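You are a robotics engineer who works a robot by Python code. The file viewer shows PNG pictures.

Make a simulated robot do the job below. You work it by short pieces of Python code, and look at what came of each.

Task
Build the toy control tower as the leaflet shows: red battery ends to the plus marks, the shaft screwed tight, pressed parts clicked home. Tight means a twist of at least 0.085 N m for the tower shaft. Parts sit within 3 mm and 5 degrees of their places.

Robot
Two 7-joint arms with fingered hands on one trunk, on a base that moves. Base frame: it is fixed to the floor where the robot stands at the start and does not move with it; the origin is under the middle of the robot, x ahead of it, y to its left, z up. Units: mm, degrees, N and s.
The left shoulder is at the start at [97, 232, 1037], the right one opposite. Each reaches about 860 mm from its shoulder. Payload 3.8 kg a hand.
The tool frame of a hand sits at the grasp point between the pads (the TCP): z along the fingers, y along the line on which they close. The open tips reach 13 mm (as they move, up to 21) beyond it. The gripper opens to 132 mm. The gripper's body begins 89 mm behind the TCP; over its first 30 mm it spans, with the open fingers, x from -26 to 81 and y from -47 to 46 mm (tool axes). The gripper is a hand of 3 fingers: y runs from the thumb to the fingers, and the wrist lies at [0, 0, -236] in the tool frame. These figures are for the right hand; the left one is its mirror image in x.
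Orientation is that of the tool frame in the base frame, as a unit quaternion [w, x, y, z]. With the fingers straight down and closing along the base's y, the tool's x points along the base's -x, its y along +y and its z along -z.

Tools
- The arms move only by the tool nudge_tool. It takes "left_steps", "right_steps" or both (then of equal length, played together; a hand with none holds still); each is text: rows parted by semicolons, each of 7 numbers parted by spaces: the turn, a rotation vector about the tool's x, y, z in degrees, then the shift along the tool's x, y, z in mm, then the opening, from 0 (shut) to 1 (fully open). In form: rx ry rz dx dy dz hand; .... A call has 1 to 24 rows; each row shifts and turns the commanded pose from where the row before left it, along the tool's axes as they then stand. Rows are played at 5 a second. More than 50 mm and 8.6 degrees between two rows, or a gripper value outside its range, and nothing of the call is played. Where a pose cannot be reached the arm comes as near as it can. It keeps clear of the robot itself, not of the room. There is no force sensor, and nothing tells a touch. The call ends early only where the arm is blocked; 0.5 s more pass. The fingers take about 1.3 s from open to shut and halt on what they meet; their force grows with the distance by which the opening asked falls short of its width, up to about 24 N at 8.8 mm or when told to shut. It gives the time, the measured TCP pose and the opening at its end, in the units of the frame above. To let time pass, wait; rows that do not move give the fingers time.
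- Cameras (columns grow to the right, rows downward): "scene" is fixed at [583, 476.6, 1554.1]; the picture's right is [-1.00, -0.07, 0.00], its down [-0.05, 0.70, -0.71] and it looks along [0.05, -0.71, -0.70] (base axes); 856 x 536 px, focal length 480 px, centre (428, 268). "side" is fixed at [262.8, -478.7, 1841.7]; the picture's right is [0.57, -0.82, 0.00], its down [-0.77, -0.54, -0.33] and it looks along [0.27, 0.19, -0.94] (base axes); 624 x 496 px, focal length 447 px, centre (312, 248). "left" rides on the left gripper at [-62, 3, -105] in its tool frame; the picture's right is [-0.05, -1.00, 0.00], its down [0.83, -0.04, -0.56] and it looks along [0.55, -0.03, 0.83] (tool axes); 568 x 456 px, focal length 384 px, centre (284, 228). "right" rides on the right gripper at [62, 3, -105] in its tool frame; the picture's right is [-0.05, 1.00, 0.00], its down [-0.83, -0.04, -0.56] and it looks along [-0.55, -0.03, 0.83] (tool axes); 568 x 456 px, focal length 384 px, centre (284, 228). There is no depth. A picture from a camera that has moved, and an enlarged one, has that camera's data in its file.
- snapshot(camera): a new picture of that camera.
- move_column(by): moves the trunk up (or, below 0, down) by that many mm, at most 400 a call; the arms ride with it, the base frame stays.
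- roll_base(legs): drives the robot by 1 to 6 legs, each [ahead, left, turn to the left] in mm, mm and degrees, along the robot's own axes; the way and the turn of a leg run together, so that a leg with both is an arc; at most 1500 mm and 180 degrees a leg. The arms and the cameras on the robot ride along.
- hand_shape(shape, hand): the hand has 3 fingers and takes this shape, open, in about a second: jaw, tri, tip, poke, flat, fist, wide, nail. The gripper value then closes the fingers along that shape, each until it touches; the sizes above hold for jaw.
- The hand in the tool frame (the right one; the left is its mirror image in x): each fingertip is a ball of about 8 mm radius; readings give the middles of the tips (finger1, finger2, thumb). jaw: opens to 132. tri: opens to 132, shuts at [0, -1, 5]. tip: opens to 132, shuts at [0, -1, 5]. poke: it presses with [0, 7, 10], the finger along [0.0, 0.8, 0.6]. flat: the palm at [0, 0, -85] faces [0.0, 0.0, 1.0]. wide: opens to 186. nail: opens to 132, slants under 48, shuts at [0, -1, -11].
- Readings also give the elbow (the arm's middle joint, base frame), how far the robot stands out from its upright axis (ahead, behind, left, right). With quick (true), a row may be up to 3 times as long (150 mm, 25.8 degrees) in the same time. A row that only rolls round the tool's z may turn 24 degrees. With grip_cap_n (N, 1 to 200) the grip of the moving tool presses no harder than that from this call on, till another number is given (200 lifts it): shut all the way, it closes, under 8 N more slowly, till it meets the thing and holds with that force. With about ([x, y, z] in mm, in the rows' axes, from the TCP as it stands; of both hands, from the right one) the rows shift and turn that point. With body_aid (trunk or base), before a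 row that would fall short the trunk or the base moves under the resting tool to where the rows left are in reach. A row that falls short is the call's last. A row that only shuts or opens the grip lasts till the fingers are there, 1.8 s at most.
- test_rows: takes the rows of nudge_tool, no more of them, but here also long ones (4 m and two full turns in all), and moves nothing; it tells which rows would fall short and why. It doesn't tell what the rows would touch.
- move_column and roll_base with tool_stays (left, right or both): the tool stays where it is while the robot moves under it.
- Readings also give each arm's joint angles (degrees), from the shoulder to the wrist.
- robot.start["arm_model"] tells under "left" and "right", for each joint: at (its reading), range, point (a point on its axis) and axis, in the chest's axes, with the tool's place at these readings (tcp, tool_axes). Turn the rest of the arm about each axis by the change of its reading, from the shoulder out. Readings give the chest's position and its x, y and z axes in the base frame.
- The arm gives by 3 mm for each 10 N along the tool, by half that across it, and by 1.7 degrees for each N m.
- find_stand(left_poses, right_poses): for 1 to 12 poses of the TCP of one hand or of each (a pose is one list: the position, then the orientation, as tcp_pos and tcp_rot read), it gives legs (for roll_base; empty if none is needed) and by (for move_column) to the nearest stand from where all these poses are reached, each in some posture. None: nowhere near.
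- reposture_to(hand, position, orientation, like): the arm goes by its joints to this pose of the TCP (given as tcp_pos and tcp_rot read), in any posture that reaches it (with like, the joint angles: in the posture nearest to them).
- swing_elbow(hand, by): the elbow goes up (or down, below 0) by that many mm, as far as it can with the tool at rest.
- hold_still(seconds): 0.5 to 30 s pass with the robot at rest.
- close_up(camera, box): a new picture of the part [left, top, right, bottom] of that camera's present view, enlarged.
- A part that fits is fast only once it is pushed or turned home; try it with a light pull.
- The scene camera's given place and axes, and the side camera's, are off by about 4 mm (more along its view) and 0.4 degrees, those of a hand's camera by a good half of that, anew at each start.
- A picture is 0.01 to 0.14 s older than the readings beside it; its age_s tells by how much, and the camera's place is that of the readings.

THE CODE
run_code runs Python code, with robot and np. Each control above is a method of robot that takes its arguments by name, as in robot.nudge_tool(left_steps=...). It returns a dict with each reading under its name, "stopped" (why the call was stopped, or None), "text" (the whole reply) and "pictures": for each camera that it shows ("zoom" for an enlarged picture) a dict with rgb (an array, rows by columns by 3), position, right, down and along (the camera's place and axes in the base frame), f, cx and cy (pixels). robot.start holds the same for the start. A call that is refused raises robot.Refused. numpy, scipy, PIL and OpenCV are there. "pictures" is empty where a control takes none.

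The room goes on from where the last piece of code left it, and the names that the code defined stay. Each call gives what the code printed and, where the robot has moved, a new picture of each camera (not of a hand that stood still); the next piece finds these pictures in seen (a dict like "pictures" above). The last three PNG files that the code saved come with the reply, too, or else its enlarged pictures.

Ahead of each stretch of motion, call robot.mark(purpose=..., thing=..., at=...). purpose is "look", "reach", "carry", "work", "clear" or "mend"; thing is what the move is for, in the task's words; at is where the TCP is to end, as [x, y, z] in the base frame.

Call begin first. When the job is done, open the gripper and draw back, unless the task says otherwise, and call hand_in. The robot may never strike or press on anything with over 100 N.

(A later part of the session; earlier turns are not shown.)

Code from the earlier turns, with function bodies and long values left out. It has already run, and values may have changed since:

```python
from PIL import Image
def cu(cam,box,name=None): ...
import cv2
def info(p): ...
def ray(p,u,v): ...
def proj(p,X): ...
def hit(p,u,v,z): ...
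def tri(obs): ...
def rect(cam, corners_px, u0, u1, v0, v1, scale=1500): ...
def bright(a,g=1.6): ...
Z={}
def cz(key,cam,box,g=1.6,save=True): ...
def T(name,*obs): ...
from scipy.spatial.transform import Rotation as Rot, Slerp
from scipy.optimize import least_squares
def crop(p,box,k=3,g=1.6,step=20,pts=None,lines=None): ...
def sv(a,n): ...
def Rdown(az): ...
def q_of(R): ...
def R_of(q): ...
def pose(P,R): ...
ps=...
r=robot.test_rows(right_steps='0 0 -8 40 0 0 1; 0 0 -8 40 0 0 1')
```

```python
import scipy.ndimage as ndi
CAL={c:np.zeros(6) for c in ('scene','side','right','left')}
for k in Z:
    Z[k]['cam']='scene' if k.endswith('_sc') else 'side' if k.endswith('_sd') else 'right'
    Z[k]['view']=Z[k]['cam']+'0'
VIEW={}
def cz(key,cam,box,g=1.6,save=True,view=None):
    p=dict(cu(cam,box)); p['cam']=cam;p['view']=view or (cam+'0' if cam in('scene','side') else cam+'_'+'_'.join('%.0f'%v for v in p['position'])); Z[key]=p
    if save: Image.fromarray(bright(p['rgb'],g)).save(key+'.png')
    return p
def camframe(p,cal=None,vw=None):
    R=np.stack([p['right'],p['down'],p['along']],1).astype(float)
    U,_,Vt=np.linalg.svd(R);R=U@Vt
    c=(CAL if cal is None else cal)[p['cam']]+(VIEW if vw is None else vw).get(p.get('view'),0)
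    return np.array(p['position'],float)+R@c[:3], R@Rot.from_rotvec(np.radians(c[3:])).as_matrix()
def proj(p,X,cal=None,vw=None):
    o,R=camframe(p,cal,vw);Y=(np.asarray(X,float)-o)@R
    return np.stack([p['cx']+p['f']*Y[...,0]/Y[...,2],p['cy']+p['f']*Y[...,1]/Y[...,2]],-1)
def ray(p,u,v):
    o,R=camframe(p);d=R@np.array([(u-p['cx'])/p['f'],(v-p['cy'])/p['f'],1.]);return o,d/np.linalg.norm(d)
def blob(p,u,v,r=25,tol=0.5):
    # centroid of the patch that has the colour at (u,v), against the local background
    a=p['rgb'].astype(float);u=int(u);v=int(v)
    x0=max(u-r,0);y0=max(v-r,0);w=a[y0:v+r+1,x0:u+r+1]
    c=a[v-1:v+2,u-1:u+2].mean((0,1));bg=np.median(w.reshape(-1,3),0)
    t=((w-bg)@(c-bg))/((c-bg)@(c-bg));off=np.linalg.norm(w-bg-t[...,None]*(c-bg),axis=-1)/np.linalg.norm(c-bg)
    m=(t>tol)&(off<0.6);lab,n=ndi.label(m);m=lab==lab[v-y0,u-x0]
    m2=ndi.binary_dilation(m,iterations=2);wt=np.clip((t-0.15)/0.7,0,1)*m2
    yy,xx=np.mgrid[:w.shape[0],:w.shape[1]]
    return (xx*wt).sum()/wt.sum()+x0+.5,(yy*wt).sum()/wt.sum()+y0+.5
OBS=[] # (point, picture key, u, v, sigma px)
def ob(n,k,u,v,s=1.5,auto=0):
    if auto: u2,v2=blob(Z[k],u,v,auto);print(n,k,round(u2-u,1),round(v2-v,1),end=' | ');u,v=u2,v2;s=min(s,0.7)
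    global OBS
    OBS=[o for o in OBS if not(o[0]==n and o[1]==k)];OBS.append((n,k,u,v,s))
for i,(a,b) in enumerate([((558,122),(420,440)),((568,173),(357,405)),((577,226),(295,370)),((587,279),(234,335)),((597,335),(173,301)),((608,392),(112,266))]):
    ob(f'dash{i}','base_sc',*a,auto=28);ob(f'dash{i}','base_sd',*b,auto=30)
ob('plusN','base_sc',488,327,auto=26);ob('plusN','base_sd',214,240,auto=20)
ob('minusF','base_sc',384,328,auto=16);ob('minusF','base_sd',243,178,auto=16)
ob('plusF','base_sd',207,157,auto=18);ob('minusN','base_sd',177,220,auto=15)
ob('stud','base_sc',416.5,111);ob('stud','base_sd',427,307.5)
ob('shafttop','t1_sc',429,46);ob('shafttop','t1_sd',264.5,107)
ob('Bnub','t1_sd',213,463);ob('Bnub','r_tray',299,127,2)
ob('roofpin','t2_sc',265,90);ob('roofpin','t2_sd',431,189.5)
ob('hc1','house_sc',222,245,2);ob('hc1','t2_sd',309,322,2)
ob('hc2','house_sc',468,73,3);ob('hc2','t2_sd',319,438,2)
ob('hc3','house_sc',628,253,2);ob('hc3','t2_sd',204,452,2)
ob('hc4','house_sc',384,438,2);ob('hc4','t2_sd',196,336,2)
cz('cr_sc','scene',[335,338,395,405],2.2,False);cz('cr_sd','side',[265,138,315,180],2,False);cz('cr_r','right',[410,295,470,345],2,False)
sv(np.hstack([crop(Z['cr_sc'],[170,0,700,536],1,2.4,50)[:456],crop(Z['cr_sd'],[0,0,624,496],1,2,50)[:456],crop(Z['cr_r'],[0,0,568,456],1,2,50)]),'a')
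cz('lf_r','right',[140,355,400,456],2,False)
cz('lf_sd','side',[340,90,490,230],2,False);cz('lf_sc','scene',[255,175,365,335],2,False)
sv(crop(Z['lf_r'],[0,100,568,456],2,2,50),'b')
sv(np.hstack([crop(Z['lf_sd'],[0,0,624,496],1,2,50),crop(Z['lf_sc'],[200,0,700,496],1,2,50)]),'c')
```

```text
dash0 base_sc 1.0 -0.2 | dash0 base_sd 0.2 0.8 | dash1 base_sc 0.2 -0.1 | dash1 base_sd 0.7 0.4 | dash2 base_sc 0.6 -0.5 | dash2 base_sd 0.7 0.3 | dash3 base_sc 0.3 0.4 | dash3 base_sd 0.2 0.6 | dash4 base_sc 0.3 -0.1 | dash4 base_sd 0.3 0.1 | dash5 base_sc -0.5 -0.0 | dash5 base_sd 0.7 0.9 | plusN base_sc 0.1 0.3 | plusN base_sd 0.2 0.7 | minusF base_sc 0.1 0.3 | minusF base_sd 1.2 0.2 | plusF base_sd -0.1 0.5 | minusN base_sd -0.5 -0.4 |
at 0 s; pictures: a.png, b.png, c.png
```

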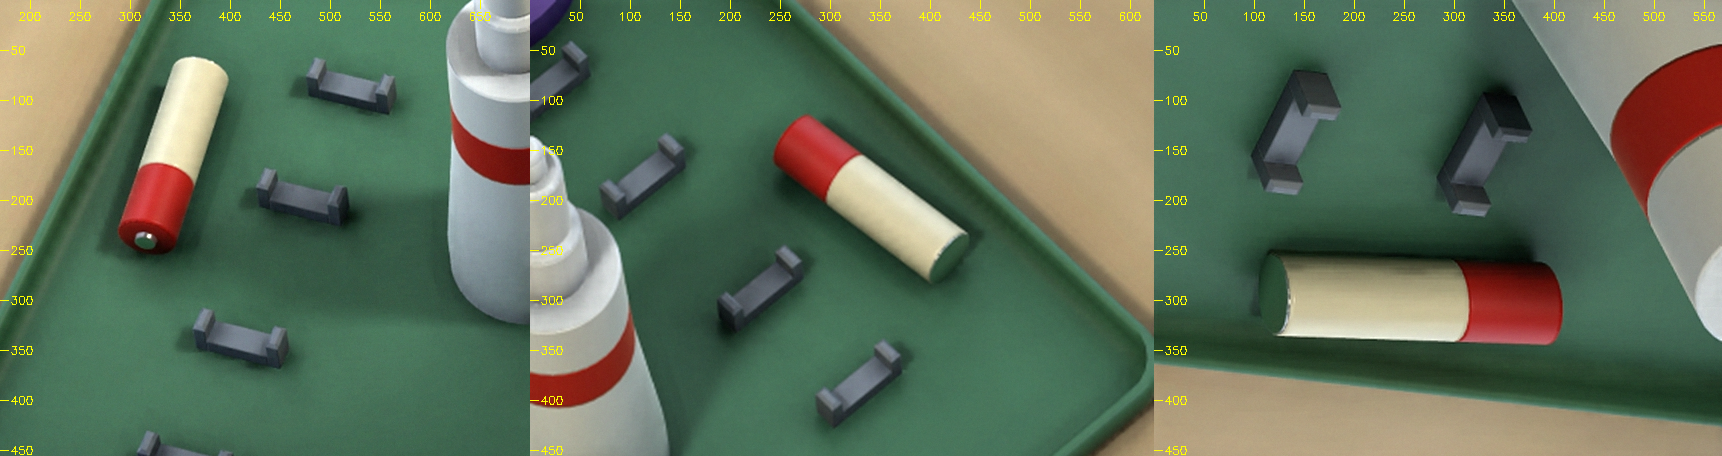

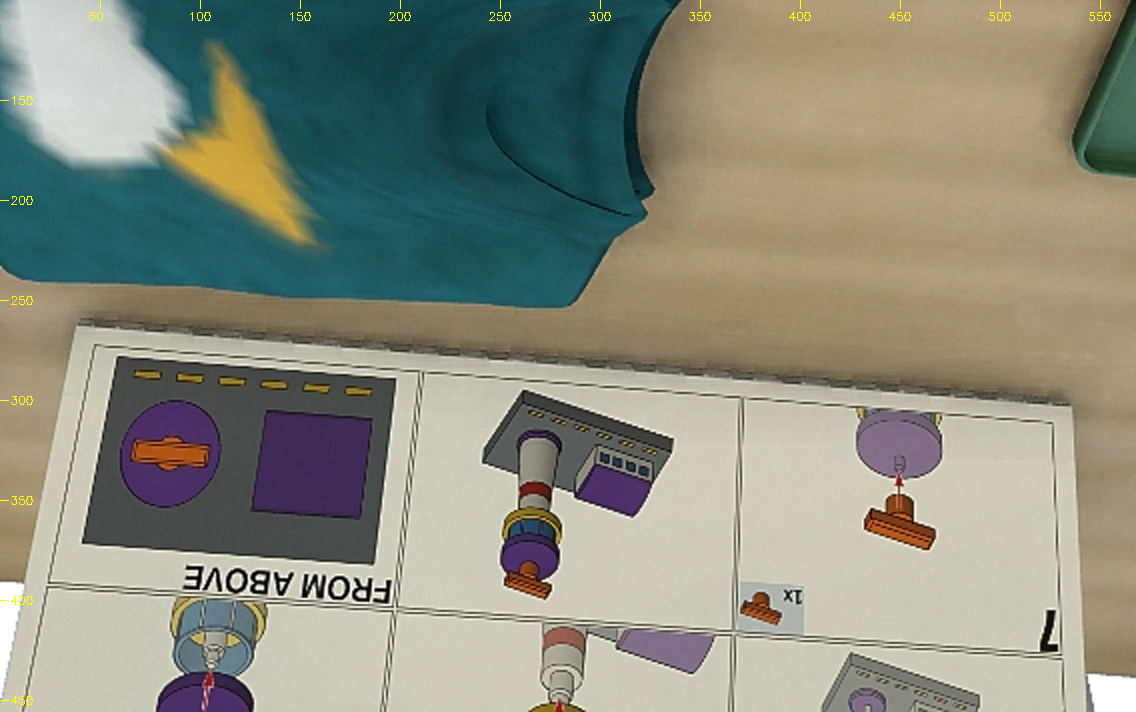

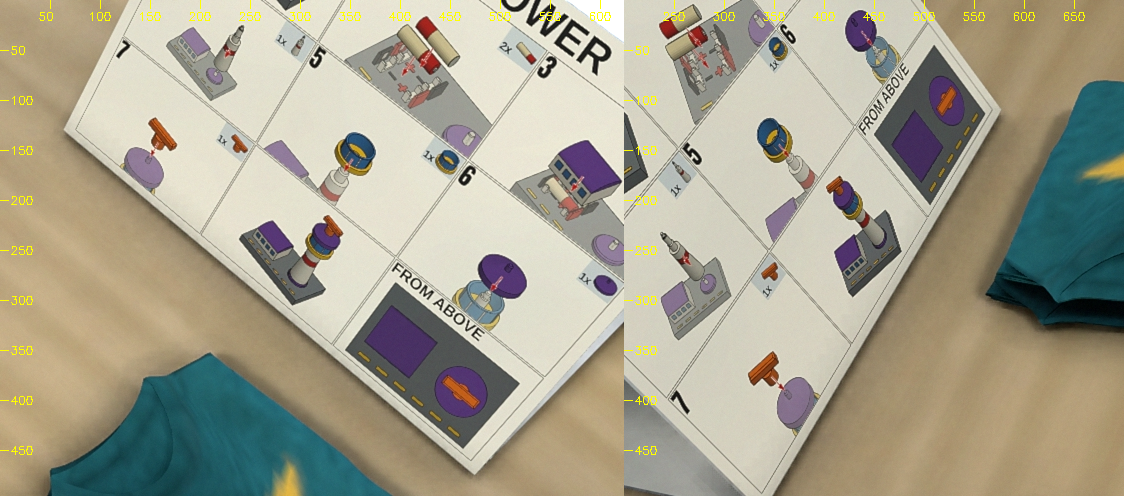

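```python
# post tops of the cradles
ob('c1a','cr_sc',170+317,64,2);ob('c1a','cr_sd',887-530,349,2);ob('c1a','cr_r',1284-1154,186,3)
ob('c1b','cr_sc',170+388,80,2);ob('c1b','cr_sd',828-530,396,2);ob('c1b','cr_r',1323-1154,113,3)
ob('c2a','cr_sc',170+267,175,2);ob('c2a','cr_sd',788-530,255,2);ob('c2a','cr_r',1472-1154,209,3)
ob('c2b','cr_sc',170+341,191,2);ob('c2b','cr_sd',730-530,301,2);ob('c2b','cr_r',1513-1154,135,3)
ob('lf1','lf_r',170/2,100+453/2,1);ob('lf1','lf_sd',460,392,1.2);ob('lf1','lf_sc',947-624+200,101,1.2)
ob('lf2','lf_r',312/2,100+464/2,1);ob('lf2','lf_sd',401,341,1.2);ob('lf2','lf_sc',912-624+200,146,1.2)
ob('lf3','lf_r',900/2,100+528/2,1);ob('lf3','lf_sd',163,134,1.2);ob('lf3','lf_sc',763-624+200,366,1.2)
PT={}
PRI={}  # point -> (xyz, sigma) priors
def ba(verbose=True,vs=(0.3,0.06)):
    names=sorted({o[0] for o in OBS if len({Z[q[1]]['view'] for q in OBS if q[0]==o[0]})>1 or o[0] in PRI})
    os_=[o for o in OBS if o[0] in names]
    cams=['scene','side','right'];views=sorted({Z[o[1]]['view'] for o in os_ if Z[o[1]]['cam']=='right'})
    for n in names:
        if n not in PT: PT[n]=PRI[n][0] if n in PRI else tri([(Z[o[1]],o[2],o[3]) for o in os_ if o[0]==n])[0]
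    x0=np.concatenate([CAL[c] for c in cams]+[VIEW.get(v,np.zeros(6)) for v in views]+[PT[n] for n in names])
    sg={'scene':[3,3,6,.3,.3,.3],'side':[3,3,6,.3,.3,.3],'right':[1.6,1.6,3,.18,.18,.18]}
    keys=sorted({o[1] for o in os_});grp={k:[o for o in os_ if o[1]==k] for k in keys}
    idx={k:[names.index(o[0]) for o in grp[k]] for k in keys};uv={k:np.array([o[2:4] for o in grp[k]]) for k in keys};ss={k:np.array([o[4] for o in grp[k]])[:,None] for k in keys}
    def un(x):
        cal={c:x[6*i:6*i+6] for i,c in enumerate(cams)};vw={v:x[18+6*i:24+6*i] for i,v in enumerate(views)}
        return cal,vw,x[18+6*len(views):].reshape(-1,3)
    def f(x):
        cal,vw,P=un(x)
        r=[((proj(Z[k],P[idx[k]],cal,vw)-uv[k])/ss[k]).ravel() for k in keys]
        r+=[cal[c]/sg[c] for c in cams]+[vw[v]/np.repeat(vs,3) for v in views]
        r+=[(P[names.index(n)]-PRI[n][0])/PRI[n][1] for n in PRI if n in names]
        return np.concatenate(r)
    s=least_squares(f,x0,loss='soft_l1',f_scale=2.5)
    cal,vw,P=un(s.x);CAL.update(cal);VIEW.update(vw)
    C=np.linalg.inv(s.jac.T@s.jac);sd_=np.sqrt(np.diag(C))[18+6*len(views):].reshape(-1,3)
    for n,X in zip(names,P): PT[n]=X
    print('cost',round(s.cost,1),'n',len(os_));[print(c,CAL[c]) for c in cams]
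    for o in os_:
        e=proj(Z[o[1]],PT[o[0]])-o[2:4]
        if np.linalg.norm(e)>2.2*o[4]: print('  res',o[0],o[1],e)
    for n,X,d in zip(names,P,sd_):
        if verbose is True or (verbose and any(n.startswith(v) for v in verbose)): print(n,X,d)
ba()
```

```text
cost 4.8 n 53
scene [-0.51  0.31  3.72  0.05 -0.08 -0.11]
side [-1.01  0.51 -4.06 -0.13 -0.12 -0.11]
right [ 0.02  0.18  0.3  -0.03  0.04  0.09]
Bnub [590.54 -64.5  770.31] [3.25 3.04 5.38]
c1a [733.21 -86.4  769.41] [3.35 2.49 4.09]
c1b [715.1  -82.6  769.96] [3.26 2.49 4.07]
c2a [740.3  -53.02 769.46] [3.37 2.57 4.08]
c2b [722.05 -49.45 770.03] [3.29 2.57 4.06]
dash0 [ 504.35 -745.38  771.04] [3.08 4.27 5.76]
dash1 [ 502.11 -719.27  771.19] [3.03 4.08 5.66]
dash2 [ 499.87 -693.15  771.33] [2.99 3.91 5.57]
dash3 [ 497.64 -667.07  771.48] [2.94 3.75 5.47]
dash4 [ 495.41 -640.97  771.64] [2.9  3.59 5.38]
dash5 [ 493.17 -614.86  771.77] [2.86 3.44 5.29]
hc1 [669.2   66.06 784.67] [3.06 2.87 4.11]
hc2 [620.78  22.   784.95] [2.91 2.75 4.11]
hc3 [583.81  62.46 785.55] [2.77 2.84 4.08]
hc4 [631.31 106.4  785.39] [2.93 2.98 4.12]
lf1 [ 882.25 -498.26  798.87] [4.38 3.01 4.43]
lf2 [ 896.18 -443.03  797.12] [4.41 2.85 4.4 ]
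lf3 [ 939.26 -205.21  807.06] [4.39 2.55 4.16]
minusF [ 552.84 -640.16  771.54] [3.08 3.57 5.29]
plusN [ 524.79 -642.53  771.57] [2.99 3.59 5.34]
roofpin [763.6   61.94 786.87] [3.47 2.88 4.09]
shafttop [674.74 -41.82 892.11] [2.84 2.43 3.35]
stud [ 545.63 -719.64  789.16] [3.16 4.08 5.51]
at 0 s; pictures: none, as the robot has not moved
```

```python
def frame_ax(a):
    a=np.asarray(a,float);a=a/np.linalg.norm(a);return a
def circ(o,C,a,r,t0=0,t1=360,n=40):
    # angle 0 faces the camera o
    a=frame_ax(a);d=o-C;e1=d-a*(d@a);e1/=np.linalg.norm(e1);e2=np.cross(a,e1)
    t=np.radians(np.linspace(t0,t1,n));return C+r*(np.cos(t)[:,None]*e1+np.sin(t)[:,None]*e2)
def sil(o,C,a,r0,z0,r1,z1,n=12,sides=(1,-1)):
    a=frame_ax(a);d=o-C;h=d@a;e1=d-a*h;D=np.linalg.norm(e1);e1/=D;e2=np.cross(a,e1)
    k=(r1-r0)/(z1-z0);c=np.clip((r0+k*(h-z0))/D,-1,1);s=np.sqrt(1-c*c);u=np.linspace(0,1,n)[:,None]
    return [C+a*(z0+(z1-z0)*u)+(r0+(r1-r0)*u)*(c*e1+sg*s*e2) for sg in sides]
def seg(A,B,n=12,m=0.08):
    u=np.linspace(m,1-m,n)[:,None];return np.asarray(A,float)*(1-u)+np.asarray(B,float)*u
def grad(p):
    if 'sm' not in p: p['sm']=cv2.GaussianBlur(np.sqrt(p['rgb'].astype(np.float32))*16,(0,0),1.0)
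    return p['sm']
def find_edges(p,q,w):
    t=np.gradient(q,axis=0);t/=np.linalg.norm(t,axis=1)[:,None]+1e-9;n=np.stack([-t[:,1],t[:,0]],1)
    s=np.arange(-w-1,w+1.01,0.5);im=grad(p);acc=0
    for dt in (-1.5,0,1.5):
        P=q[:,None]+n[:,None]*s[None,:,None]+dt*t[:,None]-0.5
        acc=acc+cv2.remap(im,P[...,0].astype(np.float32),P[...,1].astype(np.float32),cv2.INTER_LINEAR,borderMode=cv2.BORDER_REPLICATE)/3
    g=np.linalg.norm(acc[:,2:]-acc[:,:-2],axis=-1);s=s[1:-1]
    i=np.clip(np.argmax(g*np.exp(-0.5*(s/(1.2*w))**2),1),1,len(s)-2);j=np.arange(len(q))
    a,b,c=g[j,i-1],g[j,i],g[j,i+1];de=np.clip(0.5*(a-c)/np.minimum(a-2*b+c,-1e-6),-1,1)
    H,W=im.shape[:2]
    ok=(b>3)&(b>=a)&(b>=c)&(q[:,0]>3)&(q[:,0]<W-3)&(q[:,1]>3)&(q[:,1]<H-3)
    e=q+n*(s[i]+0.5*de)[:,None]
    if 'mask' in p: ok&=p['mask'][np.clip(e[:,1].astype(int),0,H-1),np.clip(e[:,0].astype(int),0,W-1)]
    return e,n,ok
def fit(model,par,free,keys,ws=(8,5,3,2),prior=None,show=None,g=1.8,size=480,quiet=False):
    par=dict(par);prior=prior or {};p0=dict(par)
    for w in ws:
        E={}
        for k in keys:
            o=camframe(Z[k])[0];E[k]=[find_edges(Z[k],proj(Z[k],l),w) for l in model(par,o,k)]
        def f(x):
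            pp=dict(par);pp.update(zip(free,x));r=[]
            for k in keys:
                o=camframe(Z[k])[0];ls=model(pp,o,k);q=proj(Z[k],np.vstack(ls))
                e=np.vstack([a[0] for a in E[k]]);n=np.vstack([a[1] for a in E[k]]);ok=np.concatenate([a[2] for a in E[k]])
                r.append((((q-e)*n).sum(1))[ok])
            r.append(np.array([3*(pp[n]-p0[n])/prior.get(n,50) for n in free]))
            return np.concatenate(r)
        s=least_squares(f,[par[n] for n in free],loss='cauchy',f_scale=max(0.7,w/4));par.update(zip(free,map(float,s.x)))
    sd_=np.sqrt(np.diag(np.linalg.pinv(s.jac.T@s.jac)))
    if not quiet: print({n:round(par[n],2) for n in free},'sd',sd_,'med',round(float(np.median(abs(s.fun))),2),'n',len(s.fun))
    if show: overlay(model,par,keys,show,g,size)
    return par
def overlay(model,par,keys,name,g=1.8,size=480,mg=15):
    ims=[]
    for k in keys:
        p=Z[k];ls=[proj(p,l) for l in model(par,camframe(p)[0],k)];q=np.vstack(ls);H,W=p['rgb'].shape[:2]
        box=[max(0,q[:,0].min()-mg),max(0,q[:,1].min()-mg),min(W,q[:,0].max()+mg),min(H,q[:,1].max()+mg)]
        kk=min(size/(box[3]-box[1]),1.3*size/(box[2]-box[0]));a=crop(p,box,kk,g,0,lines=ls)
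        ims.append(np.pad(a,((0,max(0,size+6-a.shape[0])),(0,4),(0,0)))[:size+6])
    a=np.hstack(ims)
    if name: sv(a,name)
    return a
def axis_of(P): return frame_ax([np.tan(np.radians(P.get('tx',0))),np.tan(np.radians(P.get('ty',0))),1])
def m_bat(P,o,k):
    az,el=np.radians(P['az']),np.radians(P.get('el',0));a=np.array([np.cos(az)*np.cos(el),np.sin(az)*np.cos(el),np.sin(el)]);C=np.array([P['x'],P['y'],P['z']])
    r=P['r'];h=P['L']/2;f=np.sign((o-C)@a)
    return sil(o,C,a,r,-h+2,r,h-2,20)+[circ(o,C+a*P['b'],a,r,-70,70,14),circ(o,C-f*a*(h-.3),a,r-.2,-70,70,14),circ(o,C+f*a*(h-.3),a,r-.2,110,250,14)]+([circ(o,C-a*(h-.2),a,r-.3,-70,70,10)] if f<0 else [])
A=dict(x=761,y=-62,z=768,az=86,r=7,L=49,b=8)
A=fit(m_bat,A,['x','y','z','az','r','L','b'],['cr_sc','cr_sd','cr_r'],ws=(16,10,5,3,2),show='a',size=330)
B=dict(A,x=600,y=-41,z=769,az=-112)
B=fit(m_bat,B,['x','y','z','az','r','L','b'],['t1_sc','t1_sd','r_tray'],ws=(12,8,5,3,2),show='b',size=330)
def m_shaft(P,o,k):
    C=np.array([P['x'],P['y'],P['z']]);a=axis_of(P);rr=lambda z:P['r0']+(P['r1']-P['r0'])*z/P['h1']
    return sil(o,C,a,rr(3),3,rr(P['h1']-2),P['h1']-2,25)+[circ(o,C+a*.3,a,P['r0'],-75,75,20),circ(o,C+a*P['h1'],a,P['r1'],-140,140,30),
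      circ(o,C+a*P['b0'],a,rr(P['b0'])+.1,-80,80,15),circ(o,C+a*P['b1'],a,rr(P['b1'])+.1,-80,80,15),circ(o,C+a*P['h1'],a,P['r2'],-80,80,12),circ(o,C+a*P['h3'],a,P['r4'],100,260,10)]+sil(o,C,a,P['r2'],P['h1']+1,P['r2'],P['h1']+13,6)+sil(o,C,a,P['r3'],P['h1']+22,P['r3'],P['h1']+36,6)
SH=dict(x=674.7,y=-41.8,z=762,r0=19,r1=14,h1=82,b0=55,b1=68,r2=8,r3=6,r4=3.2,h3=130)
SH=fit(m_shaft,SH,list(SH),['t1_sc','t1_sd','r_tray'],ws=(12,8,5,3,2),show='c',size=600)
```

```text
Traceback (most recent call last):
  File "code12", line 66, in <module>
    A=fit(m_bat,A,['x','y','z','az','r','L','b'],['cr_sc','cr_sd','cr_r'],ws=(16,10,5,3,2),show='a',size=330)
  File "code12", line 45, in fit
    s=least_squares(f,[par[n] for n in free],loss='cauchy',f_scale=max(0.7,w/4));par.update(zip(free,map(float,s.x)))
  File "code12", line 42, in f
    r.append((((q-e)*n).sum(1))[ok])
                ~^~
ValueError: operands could not be broadcast together with shapes (82,2) (92,2)
at 0 s; pictures: none, as the robot has not moved
```

```python
def m_bat(P,o,k):
    az,el=np.radians(P['az']),np.radians(P.get('el',0));a=np.array([np.cos(az)*np.cos(el),np.sin(az)*np.cos(el),np.sin(el)]);C=np.array([P['x'],P['y'],P['z']])
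    r=P['r'];h=P['L']/2
    ls=sil(o,C,a,r,-h+2,r,h-2,20)+[circ(o,C+a*P['b'],a,r,-70,70,14),circ(o,C-a*h,a,r-.1,-70,70,14)]
    c=(o-C)@a/np.linalg.norm(o-C)
    ls.append(circ(o,C+a*(h-.3),a,r-.2,110,250,14) if c>0.2 else circ(o,C+a*(h-.3),a,r-.2,-70,70,14))
    return ls
A=dict(x=761,y=-62,z=768,az=86,r=7,L=49,b=8)
A=fit(m_bat,A,['x','y','z','az','r','L','b'],['cr_sc','cr_sd','cr_r'],ws=(16,10,5,3,2),show='a',size=330)
B=dict(A,x=600,y=-41,z=769,az=-112)
B=fit(m_bat,B,['x','y','z','az','r','L','b'],['t1_sc','t1_sd','r_tray'],ws=(12,8,5,3,2),show='b',size=330)
def m_shaft(P,o,k):
    C=np.array([P['x'],P['y'],P['z']]);a=axis_of(P);rr=lambda z:P['r0']+(P['r1']-P['r0'])*z/P['h1']
    return sil(o,C,a,rr(3),3,rr(P['h1']-2),P['h1']-2,25)+[circ(o,C+a*.3,a,P['r0'],-75,75,20),circ(o,C+a*P['h1'],a,P['r1'],-140,140,30),
      circ(o,C+a*P['b0'],a,rr(P['b0'])+.1,-80,80,15),circ(o,C+a*P['b1'],a,rr(P['b1'])+.1,-80,80,15),circ(o,C+a*P['h1'],a,P['r2'],-80,80,12),circ(o,C+a*P['h3'],a,P['r4'],100,260,10)]+sil(o,C,a,P['r2'],P['h1']+1,P['r2'],P['h1']+13,6)+sil(o,C,a,P['r3'],P['h1']+22,P['r3'],P['h1']+36,6)
SH=dict(x=674.7,y=-41.8,z=762,r0=19,r1=14,h1=82,b0=55,b1=68,r2=8,r3=6,r4=3.2,h3=130)
SH=fit(m_shaft,SH,list(SH),['t1_sc','t1_sd','r_tray'],ws=(12,8,5,3,2),show='c',size=600)
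```

```text
{'x': 764.02, 'y': -59.55, 'z': 768.39, 'az': 84.11, 'r': 7.14, 'L': 49.25, 'b': 7.6} sd [0.08 0.06 0.1  0.16 0.04 0.1  0.07] med 0.26 n 134
{'x': 602.76, 'y': -40.31, 'z': 767.72, 'az': -115.09, 'r': 7.06, 'L': 48.89, 'b': 7.58} sd [0.07 0.08 0.11 0.23 0.06 0.18 0.14] med 0.32 n 166
{'x': 674.76, 'y': -41.68, 'z': 760.36, 'r0': 20.14, 'r1': 16.02, 'h1': 83.96, 'b0': 54.05, 'b1': 67.36, 'r2': 8.95, 'r3': 7.15, 'r4': 3.89, 'h3': 130.44} sd [0.04 0.05 0.33 0.1  0.06 0.35 0.35 0.37 0.09 0.09 0.32 0.69] med 0.4 n 331
at 0 s; pictures: a.png, b.png, c.png
```

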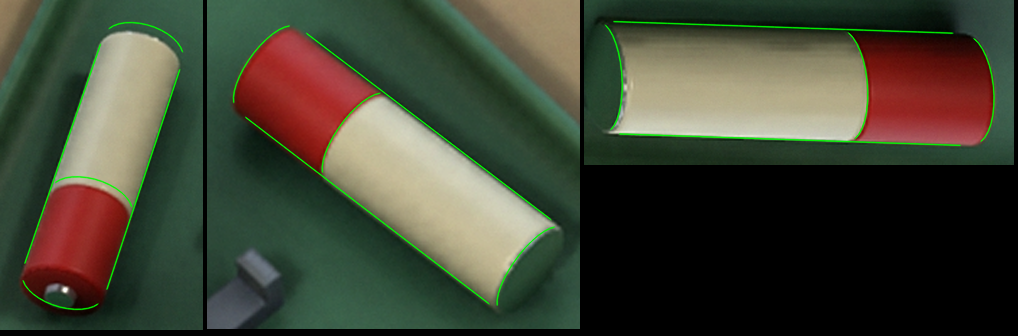

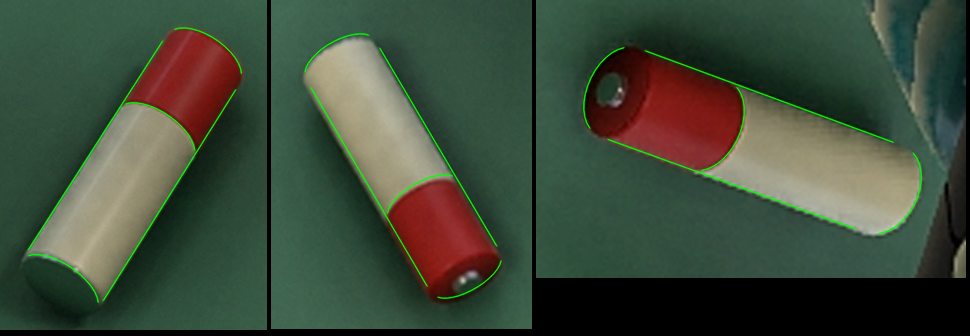

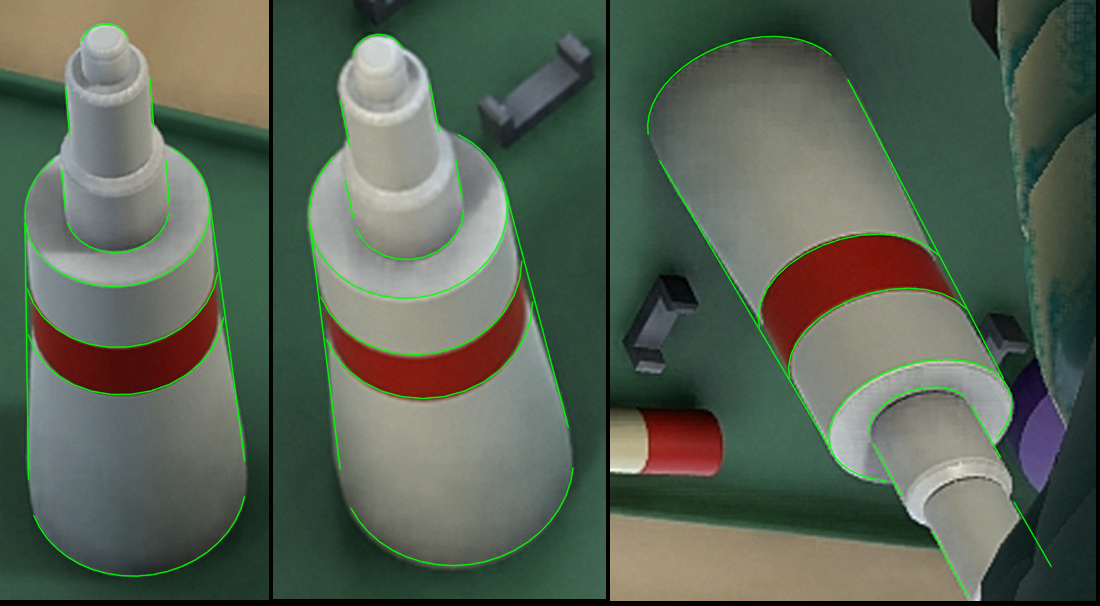

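```python
A=fit(m_bat,dict(A,y=-58.5,z=768),['x','y','z','az','r','L','b'],['cr_sc','cr_sd','cr_r'],ws=(14,10,8,5,3,2))
def m_shaft(P,o,k):
    C=np.array([P['x'],P['y'],P['z']]);a=axis_of(P);rr=lambda z:P['r0']+(P['r1']-P['r0'])*min(z/P['hc'],1)
    return sil(o,C,a,rr(3),3,rr(50),50,18)+sil(o,C,a,P['r1'],68,P['r1'],P['h1']-2,8)+[circ(o,C+a*.3,a,P['r0'],-75,75,20),circ(o,C+a*P['h1'],a,P['r1'],-140,140,30),
      circ(o,C+a*P['b0'],a,rr(P['b0'])+.1,-80,80,15),circ(o,C+a*P['b1'],a,rr(P['b1'])+.1,-80,80,15),circ(o,C+a*P['h1'],a,P['r2'],-80,80,12),circ(o,C+a*P['h3'],a,P['r4'],100,260,10)]+sil(o,C,a,P['r2'],P['h1']+1,P['r2'],P['h1']+13,6)+sil(o,C,a,P['r3'],P['h1']+22,P['r3'],P['h1']+36,6)
SH['hc']=65
SH=fit(m_shaft,SH,list(SH),['t1_sc','t1_sd','r_tray'],ws=(5,3,2))
sv(np.hstack([overlay(m_bat,A,['cr_sc','cr_sd'],None,size=450),overlay(m_shaft,SH,['t1_sc','t1_sd','r_tray'],None,size=450)]),'a')
cz('cab_sc','scene',[365,445,425,500],2,False);cz('cab_sd','side',[185,120,225,160],2,False)
cz('roof_sc','scene',[315,388,372,440],2,False);cz('roof_sd','side',[238,115,278,152],2,False)
cz('rad_sc','scene',[290,440,340,485],2,False);cz('rad_sd','side',[218,92,254,124],2,False)
sv(np.hstack([crop(Z[k],[150,0,706,536],1,2.4,50)[:496] for k in('cab_sc','roof_sc','rad_sc')]),'b')
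sv(np.hstack([crop(Z[k],[50,0,574,496],1,2.2,50) for k in('cab_sd','roof_sd','rad_sd')]),'c')
```

```text
{'x': 764.0, 'y': -59.56, 'z': 768.4, 'az': 84.05, 'r': 7.14, 'L': 49.26, 'b': 7.59} sd [0.07 0.06 0.1  0.16 0.04 0.1  0.08] med 0.27 n 140
{'x': 674.71, 'y': -41.67, 'z': 761.36, 'r0': 20.73, 'r1': 16.19, 'h1': 83.09, 'b0': 51.87, 'b1': 65.17, 'r2': 8.98, 'r3': 7.14, 'r4': 3.9, 'h3': 129.46, 'hc': 56.99} sd [0.04 0.04 0.22 0.1  0.05 0.25 0.33 0.3  0.09 0.1  0.32 0.64 1.58] med 0.36 n 407
at 0 s; pictures: a.png, b.png, c.png
```

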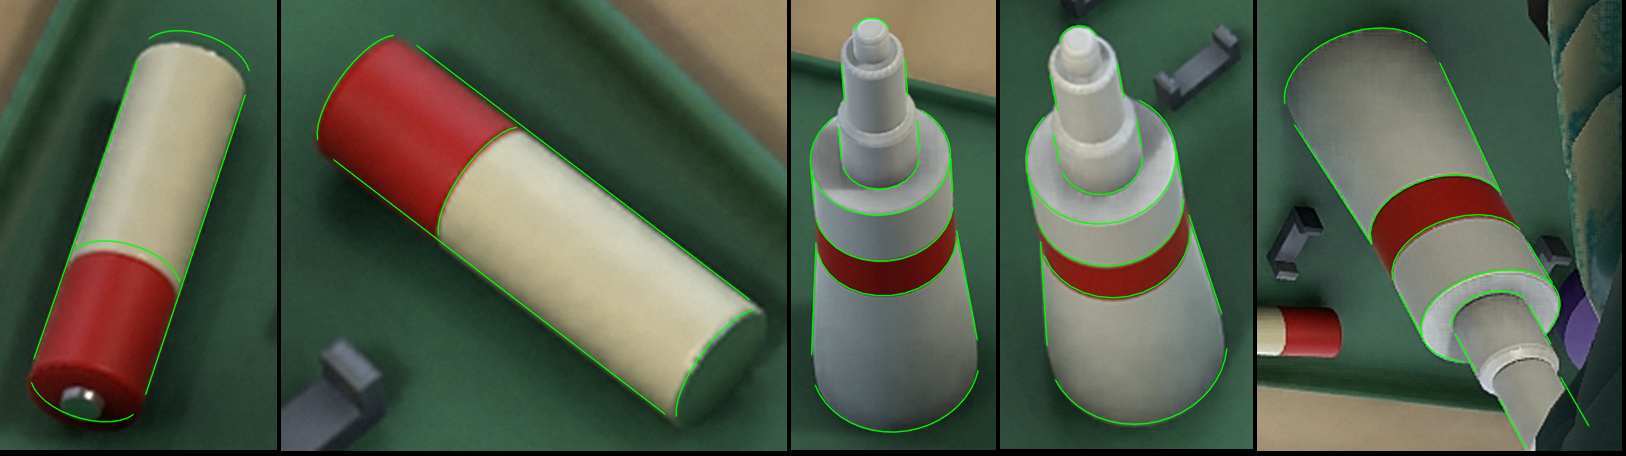

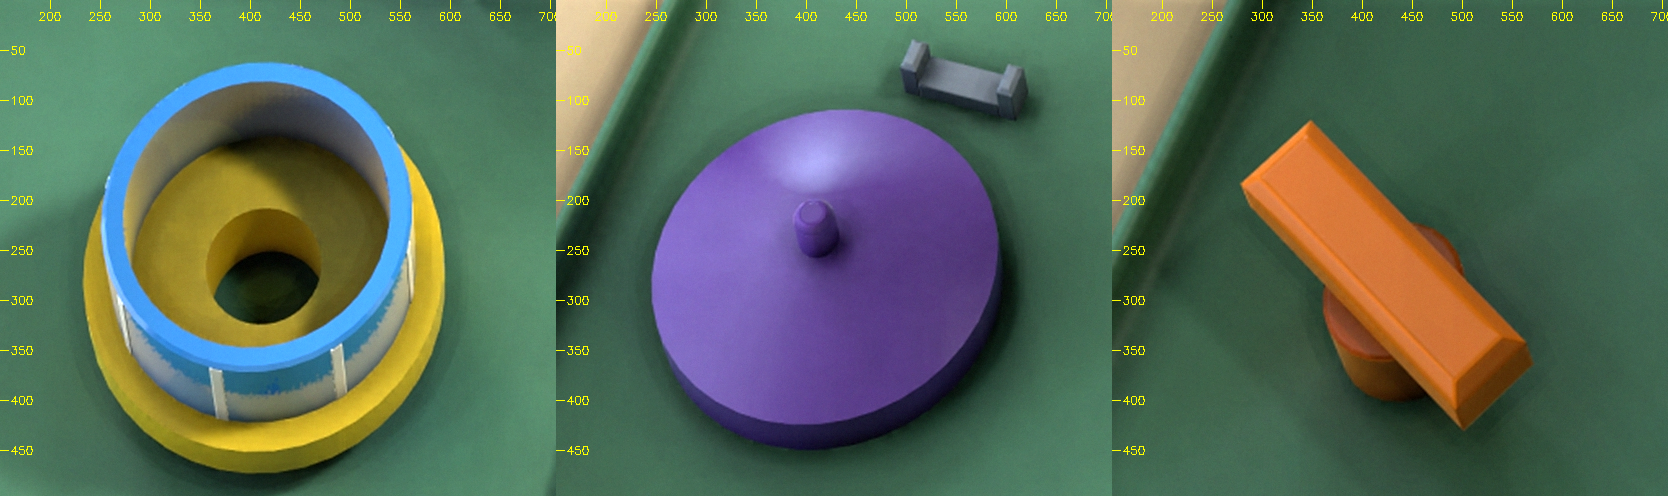

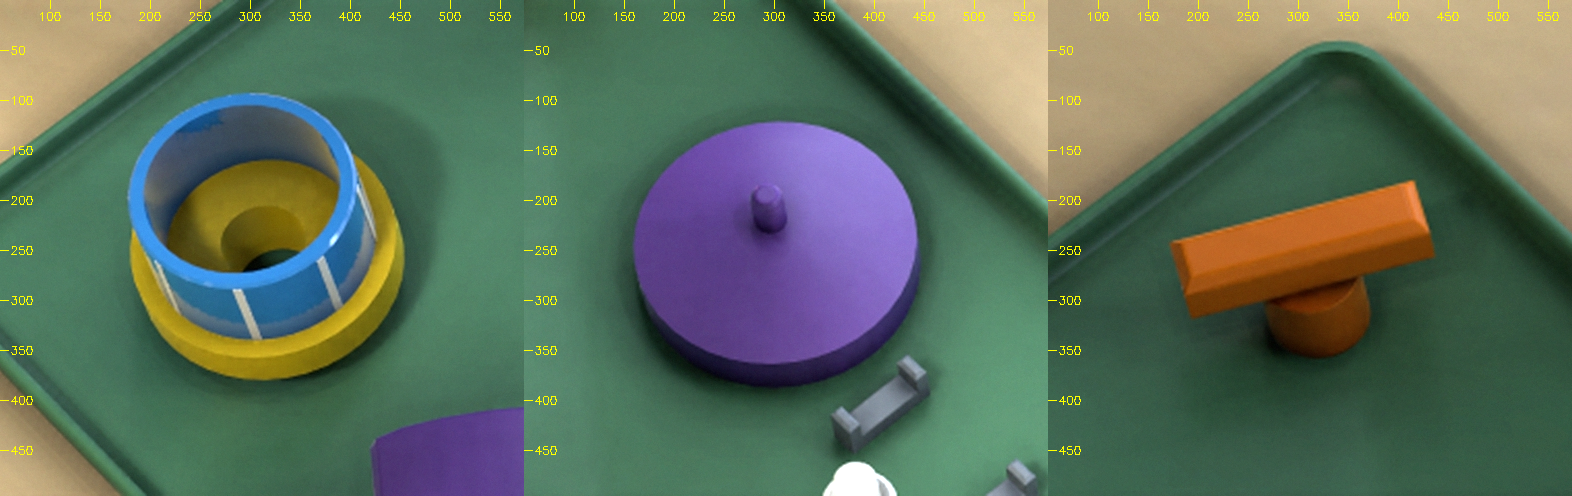

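```python
print(info(Z['cr_sc']) if 0 else [(k,Z[k]['f'],Z[k]['cx'],Z[k]['cy']) for k in('cr_sc','t1_sc')])
for ks in (['cr_sc','cr_sd'],['t1_sc','t1_sd'],['cr_sc','cr_r']):
    A2=fit(m_bat,dict(A,y=-58.5,z=767.5),['x','y','z','az','L','b'],ks,ws=(14,10,8,5,3,2))
o1=overlay(m_bat,A2,['cr_sc','t1_sc','cr_sd','cr_r'],'a',size=330)
def m_cab(P,o,k):
    C=np.array([P['x'],P['y'],P['z']]);a=axis_of(P)
    return [circ(o,C+a*P['h'],a,P['ro'],0,355,50),circ(o,C+a*P['h'],a,P['ri'],0,355,50),circ(o,C,a,P['rb'],-70,70,20),circ(o,C+a*P['hb'],a,P['rb'],-110,110,25),circ(o,C+a*P['hb'],a,P['ro'],-70,70,20),circ(o,C+a*P['hb'],a,P['rh'],90,270,20),circ(o,C+a*P['hb'],a,P['ri'],120,240,20)]
X=tri([(Z['cab_sc'],408,217),(Z['cab_sd'],292,190)])[0];print(X)
CB=dict(x=X[0],y=X[1],z=761,h=X[2]-761,ro=24,ri=21,rb=29,hb=12,rh=9.5)
CB=fit(m_cab,CB,list(CB),['cab_sc','cab_sd'],ws=(10,6,4,2))
def m_roof(P,o,k):
    C=np.array([P['x'],P['y'],P['z']]);a=axis_of(P)
    return [circ(o,C+a*P['he'],a,P['r'],0,355,60),circ(o,C,a,P['r'],-70,70,25),circ(o,C+a*P['hp'],a,P['rp'],-70,70,10),circ(o,C+a*P['ht'],a,P['rt'],110,250,10)]+sil(o,C,a,P['rp'],P['hp']+1,P['rp'],P['hp']+6,5)
RF=dict(x=763.6,y=61.9,z=761,he=10,r=29,hp=16,rp=3.3,ht=26,rt=2.3)
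RF=fit(m_roof,RF,list(RF),['roof_sc','roof_sd'],ws=(10,6,4,2))
sv(np.hstack([overlay(m_cab,CB,['cab_sc','cab_sd'],None,size=380),overlay(m_roof,RF,['roof_sc','roof_sd'],None,size=380)]),'b')
for a,b in [((311-50+50,0),(0,0))][:0]:pass
for n,a,b in [('r1',(1311-1112+150,121),(1413-1048+50,181)),('r2',(1525-1112+150,343),(1172-1048+50,241)),('r3',(1241-1112+150,184),(1413-1048+50,181)),('r4',(1456-1112+150,400),(1172-1048+50,241))]:
    print(n,tri([(Z['rad_sc'],*a),(Z['rad_sd'],*b)]))
```

```text
[('cr_sc', 3841.5, 932.0, -560.0), ('t1_sc', 3114.0, 635.5, -335.1)]
{'x': 764.56, 'y': -59.0, 'z': 766.76, 'az': 84.47, 'L': 48.87, 'b': 7.49} sd [0.04 0.07 0.09 0.14 0.13 0.1 ] med 0.19 n 129
{'x': 764.68, 'y': -59.27, 'z': 766.49, 'az': 84.47, 'L': 48.95, 'b': 7.66} sd [0.06 0.11 0.14 0.18 0.18 0.14] med 0.17 n 146
{'x': 764.1, 'y': -59.25, 'z': 768.38, 'az': 84.26, 'L': 48.7, 'b': 7.33} sd [0.07 0.06 0.08 0.15 0.11 0.08] med 0.11 n 102
[660.01 163.14 799.21]
{'x': 660.31, 'y': 162.78, 'z': 765.3, 'h': 34.57, 'ro': 24.96, 'ri': 21.49, 'rb': 30.31, 'hb': 8.89, 'rh': 9.61} sd [0.05 0.04 0.35 0.36 0.04 0.07 0.08 0.43 0.17] med 0.38 n 104
{'x': 763.71, 'y': 62.09, 'z': 760.34, 'he': 8.97, 'r': 29.52, 'hp': 17.02, 'rp': 3.44, 'ht': 25.91, 'rt': 2.49} sd [0.04 0.03 0.12 0.14 0.03 0.23 0.06 0.83 0.4 ] med 0.23 n 155
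r1 (array([803.09, 142.01, 793.86]), [2.2, 2.2])
r2 (array([767.55, 169.81, 794.03]), [2.4, 2.4])
r3 (array([810.88, 147.9 , 783.9 ]), [0.2, 0.2])
r4 (array([774.62, 175.24, 785.12]), [0.2, 0.2])
at 0 s; pictures: a.png, b.png
```

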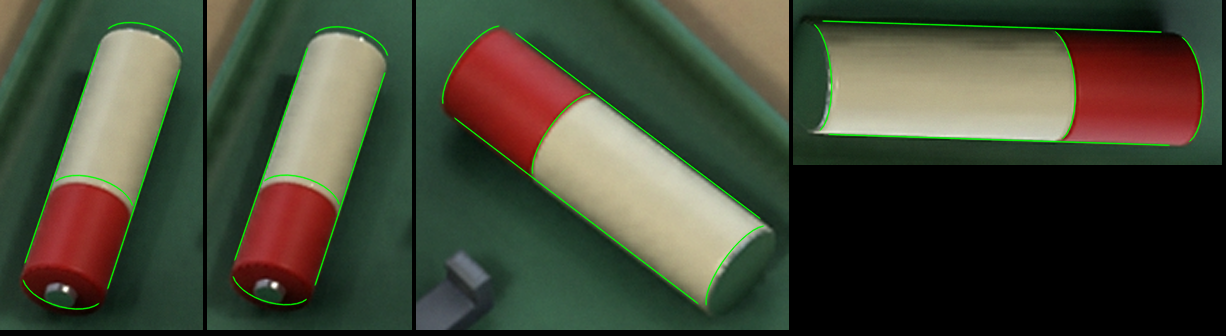

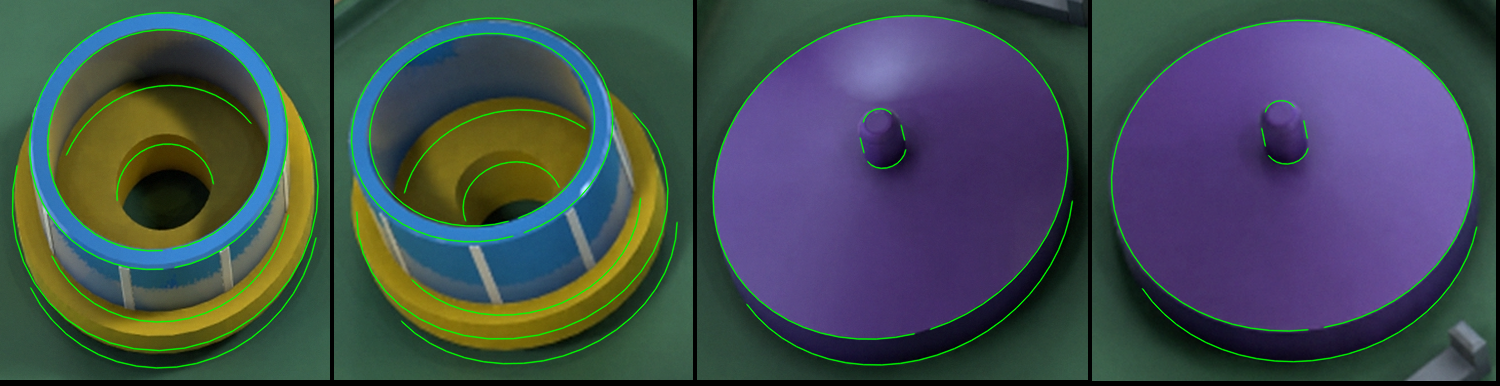

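```python
def Rz(az):
    a=np.radians(az);return np.array([[np.cos(a),-np.sin(a),0],[np.sin(a),np.cos(a),0],[0,0,1]])
def body(P):
    R=Rot.from_rotvec(np.radians([-P.get('ty',0),P.get('tx',0),0])).as_matrix()@Rz(P.get('az',0));C=np.array([P['x'],P['y'],P['z']]);return C,R
def m_cab(P,o,k):
    C=np.array([P['x'],P['y'],P['z']]);a=axis_of(P)
    return [circ(o,C+a*P['h'],a,P['ro'],0,355,50),circ(o,C+a*P['h'],a,P['ri'],0,355,50),circ(o,C+a*P['hl'],a,P['rb'],-70,70,20),circ(o,C+a*P['hb'],a,P['rb'],-110,110,25),circ(o,C+a*P['hb'],a,P['ro'],-70,70,20),circ(o,C+a*P['hf'],a,P['rh'],90,270,20),circ(o,C+a*P['hf'],a,P['ri'],120,240,20)]
CB.update(z=760,h=39.9,hl=9,hb=17.5,hf=17.5)
CB=fit(m_cab,CB,[k for k in CB if k!='z'],['cab_sc','cab_sd'],ws=(10,6,4,2))
def m_house(P,o,k):
    C,R=body(P);l,w,h=P['l'],P['w'],P['h'];oo=(o-C)@R;ls=[]
    sx=np.sign(oo[0]);sy=np.sign(oo[1]);vx=abs(oo[0])>l;vy=abs(oo[1])>w
    u=np.linspace(-.92,.92,14);arch=lambda s:np.stack([u*0+s*l,u*w,h+P['e']+P['ha']*(1-u*u)],1)
    ls+=[arch(1),arch(-1)]
    if vx: ls+=[seg([sx*l,-w,0],[sx*l,w,0]),seg([sx*l,-w,h],[sx*l,w,h]),seg([sx*l,-sy*w,0],[sx*l,-sy*w,h],6,.15)]
    if vy: ls+=[seg([-l,sy*w,0],[l,sy*w,0]),seg([-l,sy*w,h],[l,sy*w,h]),seg([-sx*l,sy*w,0],[-sx*l,sy*w,h],6,.15)]
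    return [C+x@R.T for x in ls]
hc=np.array([PT['hc%d'%i] for i in (1,2,3,4)]);print(hc.mean(0),np.linalg.norm(hc-np.roll(hc,1,0),axis=1))
HS=dict(x=626.3,y=64.2,z=760,az=42.5,l=32.5,w=27.7,h=25,e=0,ha=7)
HS=fit(m_house,HS,list(HS),['house_sc','t2_sd'],ws=(10,6,4,2))
sv(np.hstack([overlay(m_cab,CB,['cab_sc','cab_sd'],None,size=380),overlay(m_house,HS,['house_sc','t2_sd'],None,size=380)]),'a')
# plate frame: origin under the stud on the plate's top, x toward the tower end, y away from the dashes
d=PT['dash0']-PT['dash5'];PL=dict(x=PT['stud'][0],y=PT['stud'][1],z=771.4,az=float(np.degrees(np.arctan2(d[1],d[0]))))
def toPL(X): C,R=body(PL);return (np.asarray(X)-C)@R
def frPL(X): C,R=body(PL);return C+np.asarray(X,float)@R.T
print(PL)
for n in ['dash0','dash5','plusN','minusF','stud']: print(n,toPL(PT[n]))
for n,uv in dict(plusF=(207,157.5),minusN=(176.5,219.6)).items(): print(n,toPL(hit(Z['base_sd'],*uv,771.6)))
def bs(x,y): return 320+x/3,90+y/3
def bd(x,y): return 100+x/4,85+y/4
for n,a,b in [('postFfar',bs(88,540),bd(745,330)),('postFnear',bs(290,538),bd(668,490)),('postNfar',bs(400,538),bd(628,582)),('postNnear',bs(602,535),bd(548,745)),
  ('postFfar2',bs(118,788),bd(395,137)),('postFnear2',bs(322,786),bd(316,300)),('postNfar2',bs(434,785),bd(273,385)),('postNnear2',bs(640,782),bd(193,550)),
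  ('wall red N far/out',bs(383,439),bd(740,620)),('wall red N near/out',bs(612,438),bd(652,808)),('wall red N near/in',bs(612,462),bd(622,795)),('wall redF far/out',bs(110,824),bd(318,68)),('wall redF near/out',bs(351,822),bd(228,256))]:
    X,e=tri([(Z['base_sc'],*a),(Z['base_sd'],*b)]);print(n,toPL(X),e)
for n,a,b in [('c',(226,96),(556,247)),('c',(581,93),(458,482)),('c',(645,437),(52,255)),('c',(251,440),(166,36))]:
    print(toPL(hit(Z['base_sc'],*a,771)),toPL(hit(Z['base_sd'],*b,771)))
```

```text
{'x': 660.36, 'y': 162.72, 'h': 39.82, 'ro': 24.99, 'ri': 21.51, 'rb': 29.47, 'hb': 19.14, 'rh': 9.48, 'hl': 9.98, 'hf': 18.98} sd [0.03 0.03 0.1  0.04 0.05 0.05 0.14 0.07 0.21 0.16] med 0.25 n 184
[626.27  64.23 785.14] [55.35 65.46 54.81 64.7 ]
{'x': 625.63, 'y': 64.29, 'z': 763.25, 'az': 43.05, 'l': 33.88, 'w': 28.11, 'h': 24.38, 'e': 0.01, 'ha': 0.15} sd [0.07 0.07 0.26 0.1  0.08 0.09 0.18 0.43 0.55] med 0.1 n 143
{'x': np.float64(545.6330427222987), 'y': np.float64(-719.6417538362241), 'z': 771.4, 'az': -85.10378655058166}
dash0 [ 22.12 -43.33  -0.36]
dash5 [-108.88  -43.33    0.37]
plusN [-78.6  -14.18   0.17]
minusF [-78.58  13.96   0.14]
stud [ 0.    0.   17.76]
plusF [-94.83  14.01   0.2 ]
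minusN [-94.97 -14.2    0.2 ]
postFfar [-67.96  23.16  11.72] [0.1, 0.1]
postFnear [-68.12   5.06  11.89] [0.0, 0.0]
postNfar [-67.74  -4.91  11.53] [0.0, 0.0]
postNnear [-68.02 -23.09  11.84] [0.0, 0.0]
postFfar2 [-105.81   23.13   11.59] [0.0, 0.0]
postFnear2 [-105.67    4.91   11.41] [0.2, 0.2]
postNfar2 [-105.86   -4.86   11.59] [0.1, 0.1]
postNnear2 [-105.78  -23.17   11.6 ] [0.2, 0.2]
wall red N far/out [-57.55  -3.83  15.29] [0.2, 0.2]
wall red N near/out [-57.53 -24.49  15.21] [0.3, 0.3]
wall red N near/in [-60.34 -24.46  14.44] [0.1, 0.1]
wall redF far/out [-115.76   24.67   14.84] [0.1, 0.1]
wall redF near/out [-115.53    3.51   14.65] [0.1, 0.1]
[37.  50.8 -0.4] [39.2 51.2 -0.4]
[ 36.98 -51.15  -0.4 ] [ 40.75 -49.97  -0.4 ]
[-127.92  -51.24   -0.4 ] [-131.49  -51.09   -0.4 ]
[-127.62   52.56   -0.4 ] [-129.75   50.27   -0.4 ]
at 0 s; pictures: a.png
```

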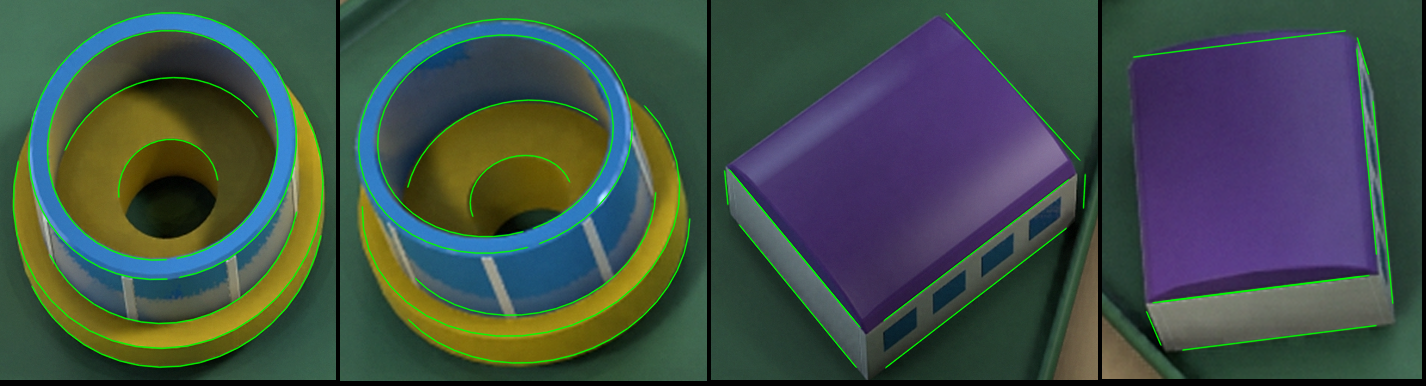

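```python
print(tri([(Z['house_sc'],626,311),(Z['t2_sd'],213,476)]))
def zon(k,u,v,xy):
    o,d=ray(Z[k],u,v);t=((np.array(xy)-o[:2])@d[:2])/(d[:2]@d[:2]);return o+t*d
print(zon('house_sc',386,492,PT['hc4'][:2]),zon('house_sc',228,303,PT['hc1'][:2]),zon('t2_sd',326,462,PT['hc2'][:2]))
def m_house(P,o,k):
    C,R=body(P);l,w,h=P['l'],P['w'],P['h'];oo=(o-C)@R;ls=[]
    sx,sy=P.get('s_'+k,(np.sign(oo[0])*(abs(oo[0])>l),np.sign(oo[1])*(abs(oo[1])>w)))
    if sx: ls+=[seg([sx*l,-w,0],[sx*l,w,0]),seg([sx*l,-w,h],[sx*l,w,h])]
    if sy: ls+=[seg([-l,sy*w,0],[l,sy*w,0]),seg([-l,sy*w,h],[l,sy*w,h])]
    if sx and sy: ls+=[seg([sx*l,-sy*w,0],[sx*l,-sy*w,h],6,.15),seg([-sx*l,sy*w,0],[-sx*l,sy*w,h],6,.15),seg([sx*l,sy*w,0],[sx*l,sy*w,h],6,.15)]
    return [C+x@R.T for x in ls]
HS=dict(x=626.3,y=64.2,z=760.3,az=42.5,l=32.5,w=27.6,h=25)
HS=fit(m_house,HS,list(HS),['house_sc','t2_sd'],ws=(4,3,2),show='a',size=450)
# tray corners (rim top)
for a,b in [((205,37),(565,290))]:
    print('rim corner',tri([(Z['t1_sc'],186,43),(Z['tray_sd'],565,290)]))
for z in (764,767,770):
    print(z,'far rim',hit(Z['cr_sc'],170+95,100,z),hit(Z['cr_sd'],960-530,160,z),hit(Z['cr_sd'],1100-530,290,z))
AM=robot.start['arm_model']
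CH_R=np.array(robot.start['chest axes']).T;CH_P=np.array(robot.start['chest position']);print(CH_R)
def fk(side,q,chR,chP):
    m=AM[side];R=np.eye(3);t=np.zeros(3);pts=[]
    for i in range(7):
        a=np.array(m['axis'][i]);a=a/np.linalg.norm(a);p=np.array(m['point'][i]);pts.append(R@p+t)
        Ri=Rot.from_rotvec(a*np.radians(q[i]-m['at'][i])).as_matrix();t=t+R@(p-Ri@p);R=R@Ri
    return chP+chR@(R@np.array(m['tcp'])+t),chR@R@np.array(m['tool_axes']).T,[chP+chR@p for p in pts]
for s in ('left','right'): print(fk(s,AM[s]['at'],CH_R,CH_P))
```

```text
(array([583.32,  62.92, 761.11]), [0.4, 0.4])
[631.4  106.41 761.25] [669.09  66.04 759.51] [620.82  21.97 761.32]
{'x': 626.31, 'y': 64.19, 'z': 760.53, 'az': 43.03, 'l': 32.72, 'w': 27.61, 'h': 24.45} sd [0.06 0.07 0.22 0.09 0.07 0.08 0.17] med 0.09 n 126
rim corner (array([ 769.02, -137.55,  763.68]), [1.3, 1.3])
764 far rim [787.67 -75.72 764.  ] [786.3 -69.1 764. ] [ 776.64 -116.06  764.  ]
767 far rim [786.9  -73.62 767.  ] [784.84 -70.24 767.  ] [ 775.21 -117.06  767.  ]
770 far rim [786.12 -71.53 770.  ] [783.39 -71.38 770.  ] [ 773.78 -118.07  770.  ]
[[ 0.86  0.    0.51]
 [ 0.    1.    0.  ]
 [-0.51  0.    0.86]]
(array([ 439.24,    4.5 , 1029.77]), array([[-1., -0., -0.],
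       [-0.,  1., -0.],
       [ 0., -0., -1.]]), [array([  68.06,  173.7 , 1014.02]), array([  97.23,  232.2 , 1036.06]), array([ 185.11,  254.7 , 1069.67]), array([ 393.34,  279.6 , 1158.24]), array([ 426.37,  195.4 , 1200.12]), array([ 439.26,    4.5 , 1266.19]), array([ 439.27,    4.5 , 1211.15])])
(array([ 333.3 , -286.4 , 1090.34]), array([[-1.,  0.,  0.],
       [ 0.,  1.,  0.],
       [-0.,  0., -1.]]), [array([  68.06, -174.1 , 1014.02]), array([  83.61, -241.3 , 1011.58]), array([  83.3 , -311.6 , 1077.98]), array([ 105.62, -463.1 , 1246.36]), array([ 183.71, -417.3 , 1288.16]), array([ 333.18, -286.4 , 1326.72]), array([ 333.2 , -286.4 , 1271.68])])
at 0 s; pictures: a.png
```

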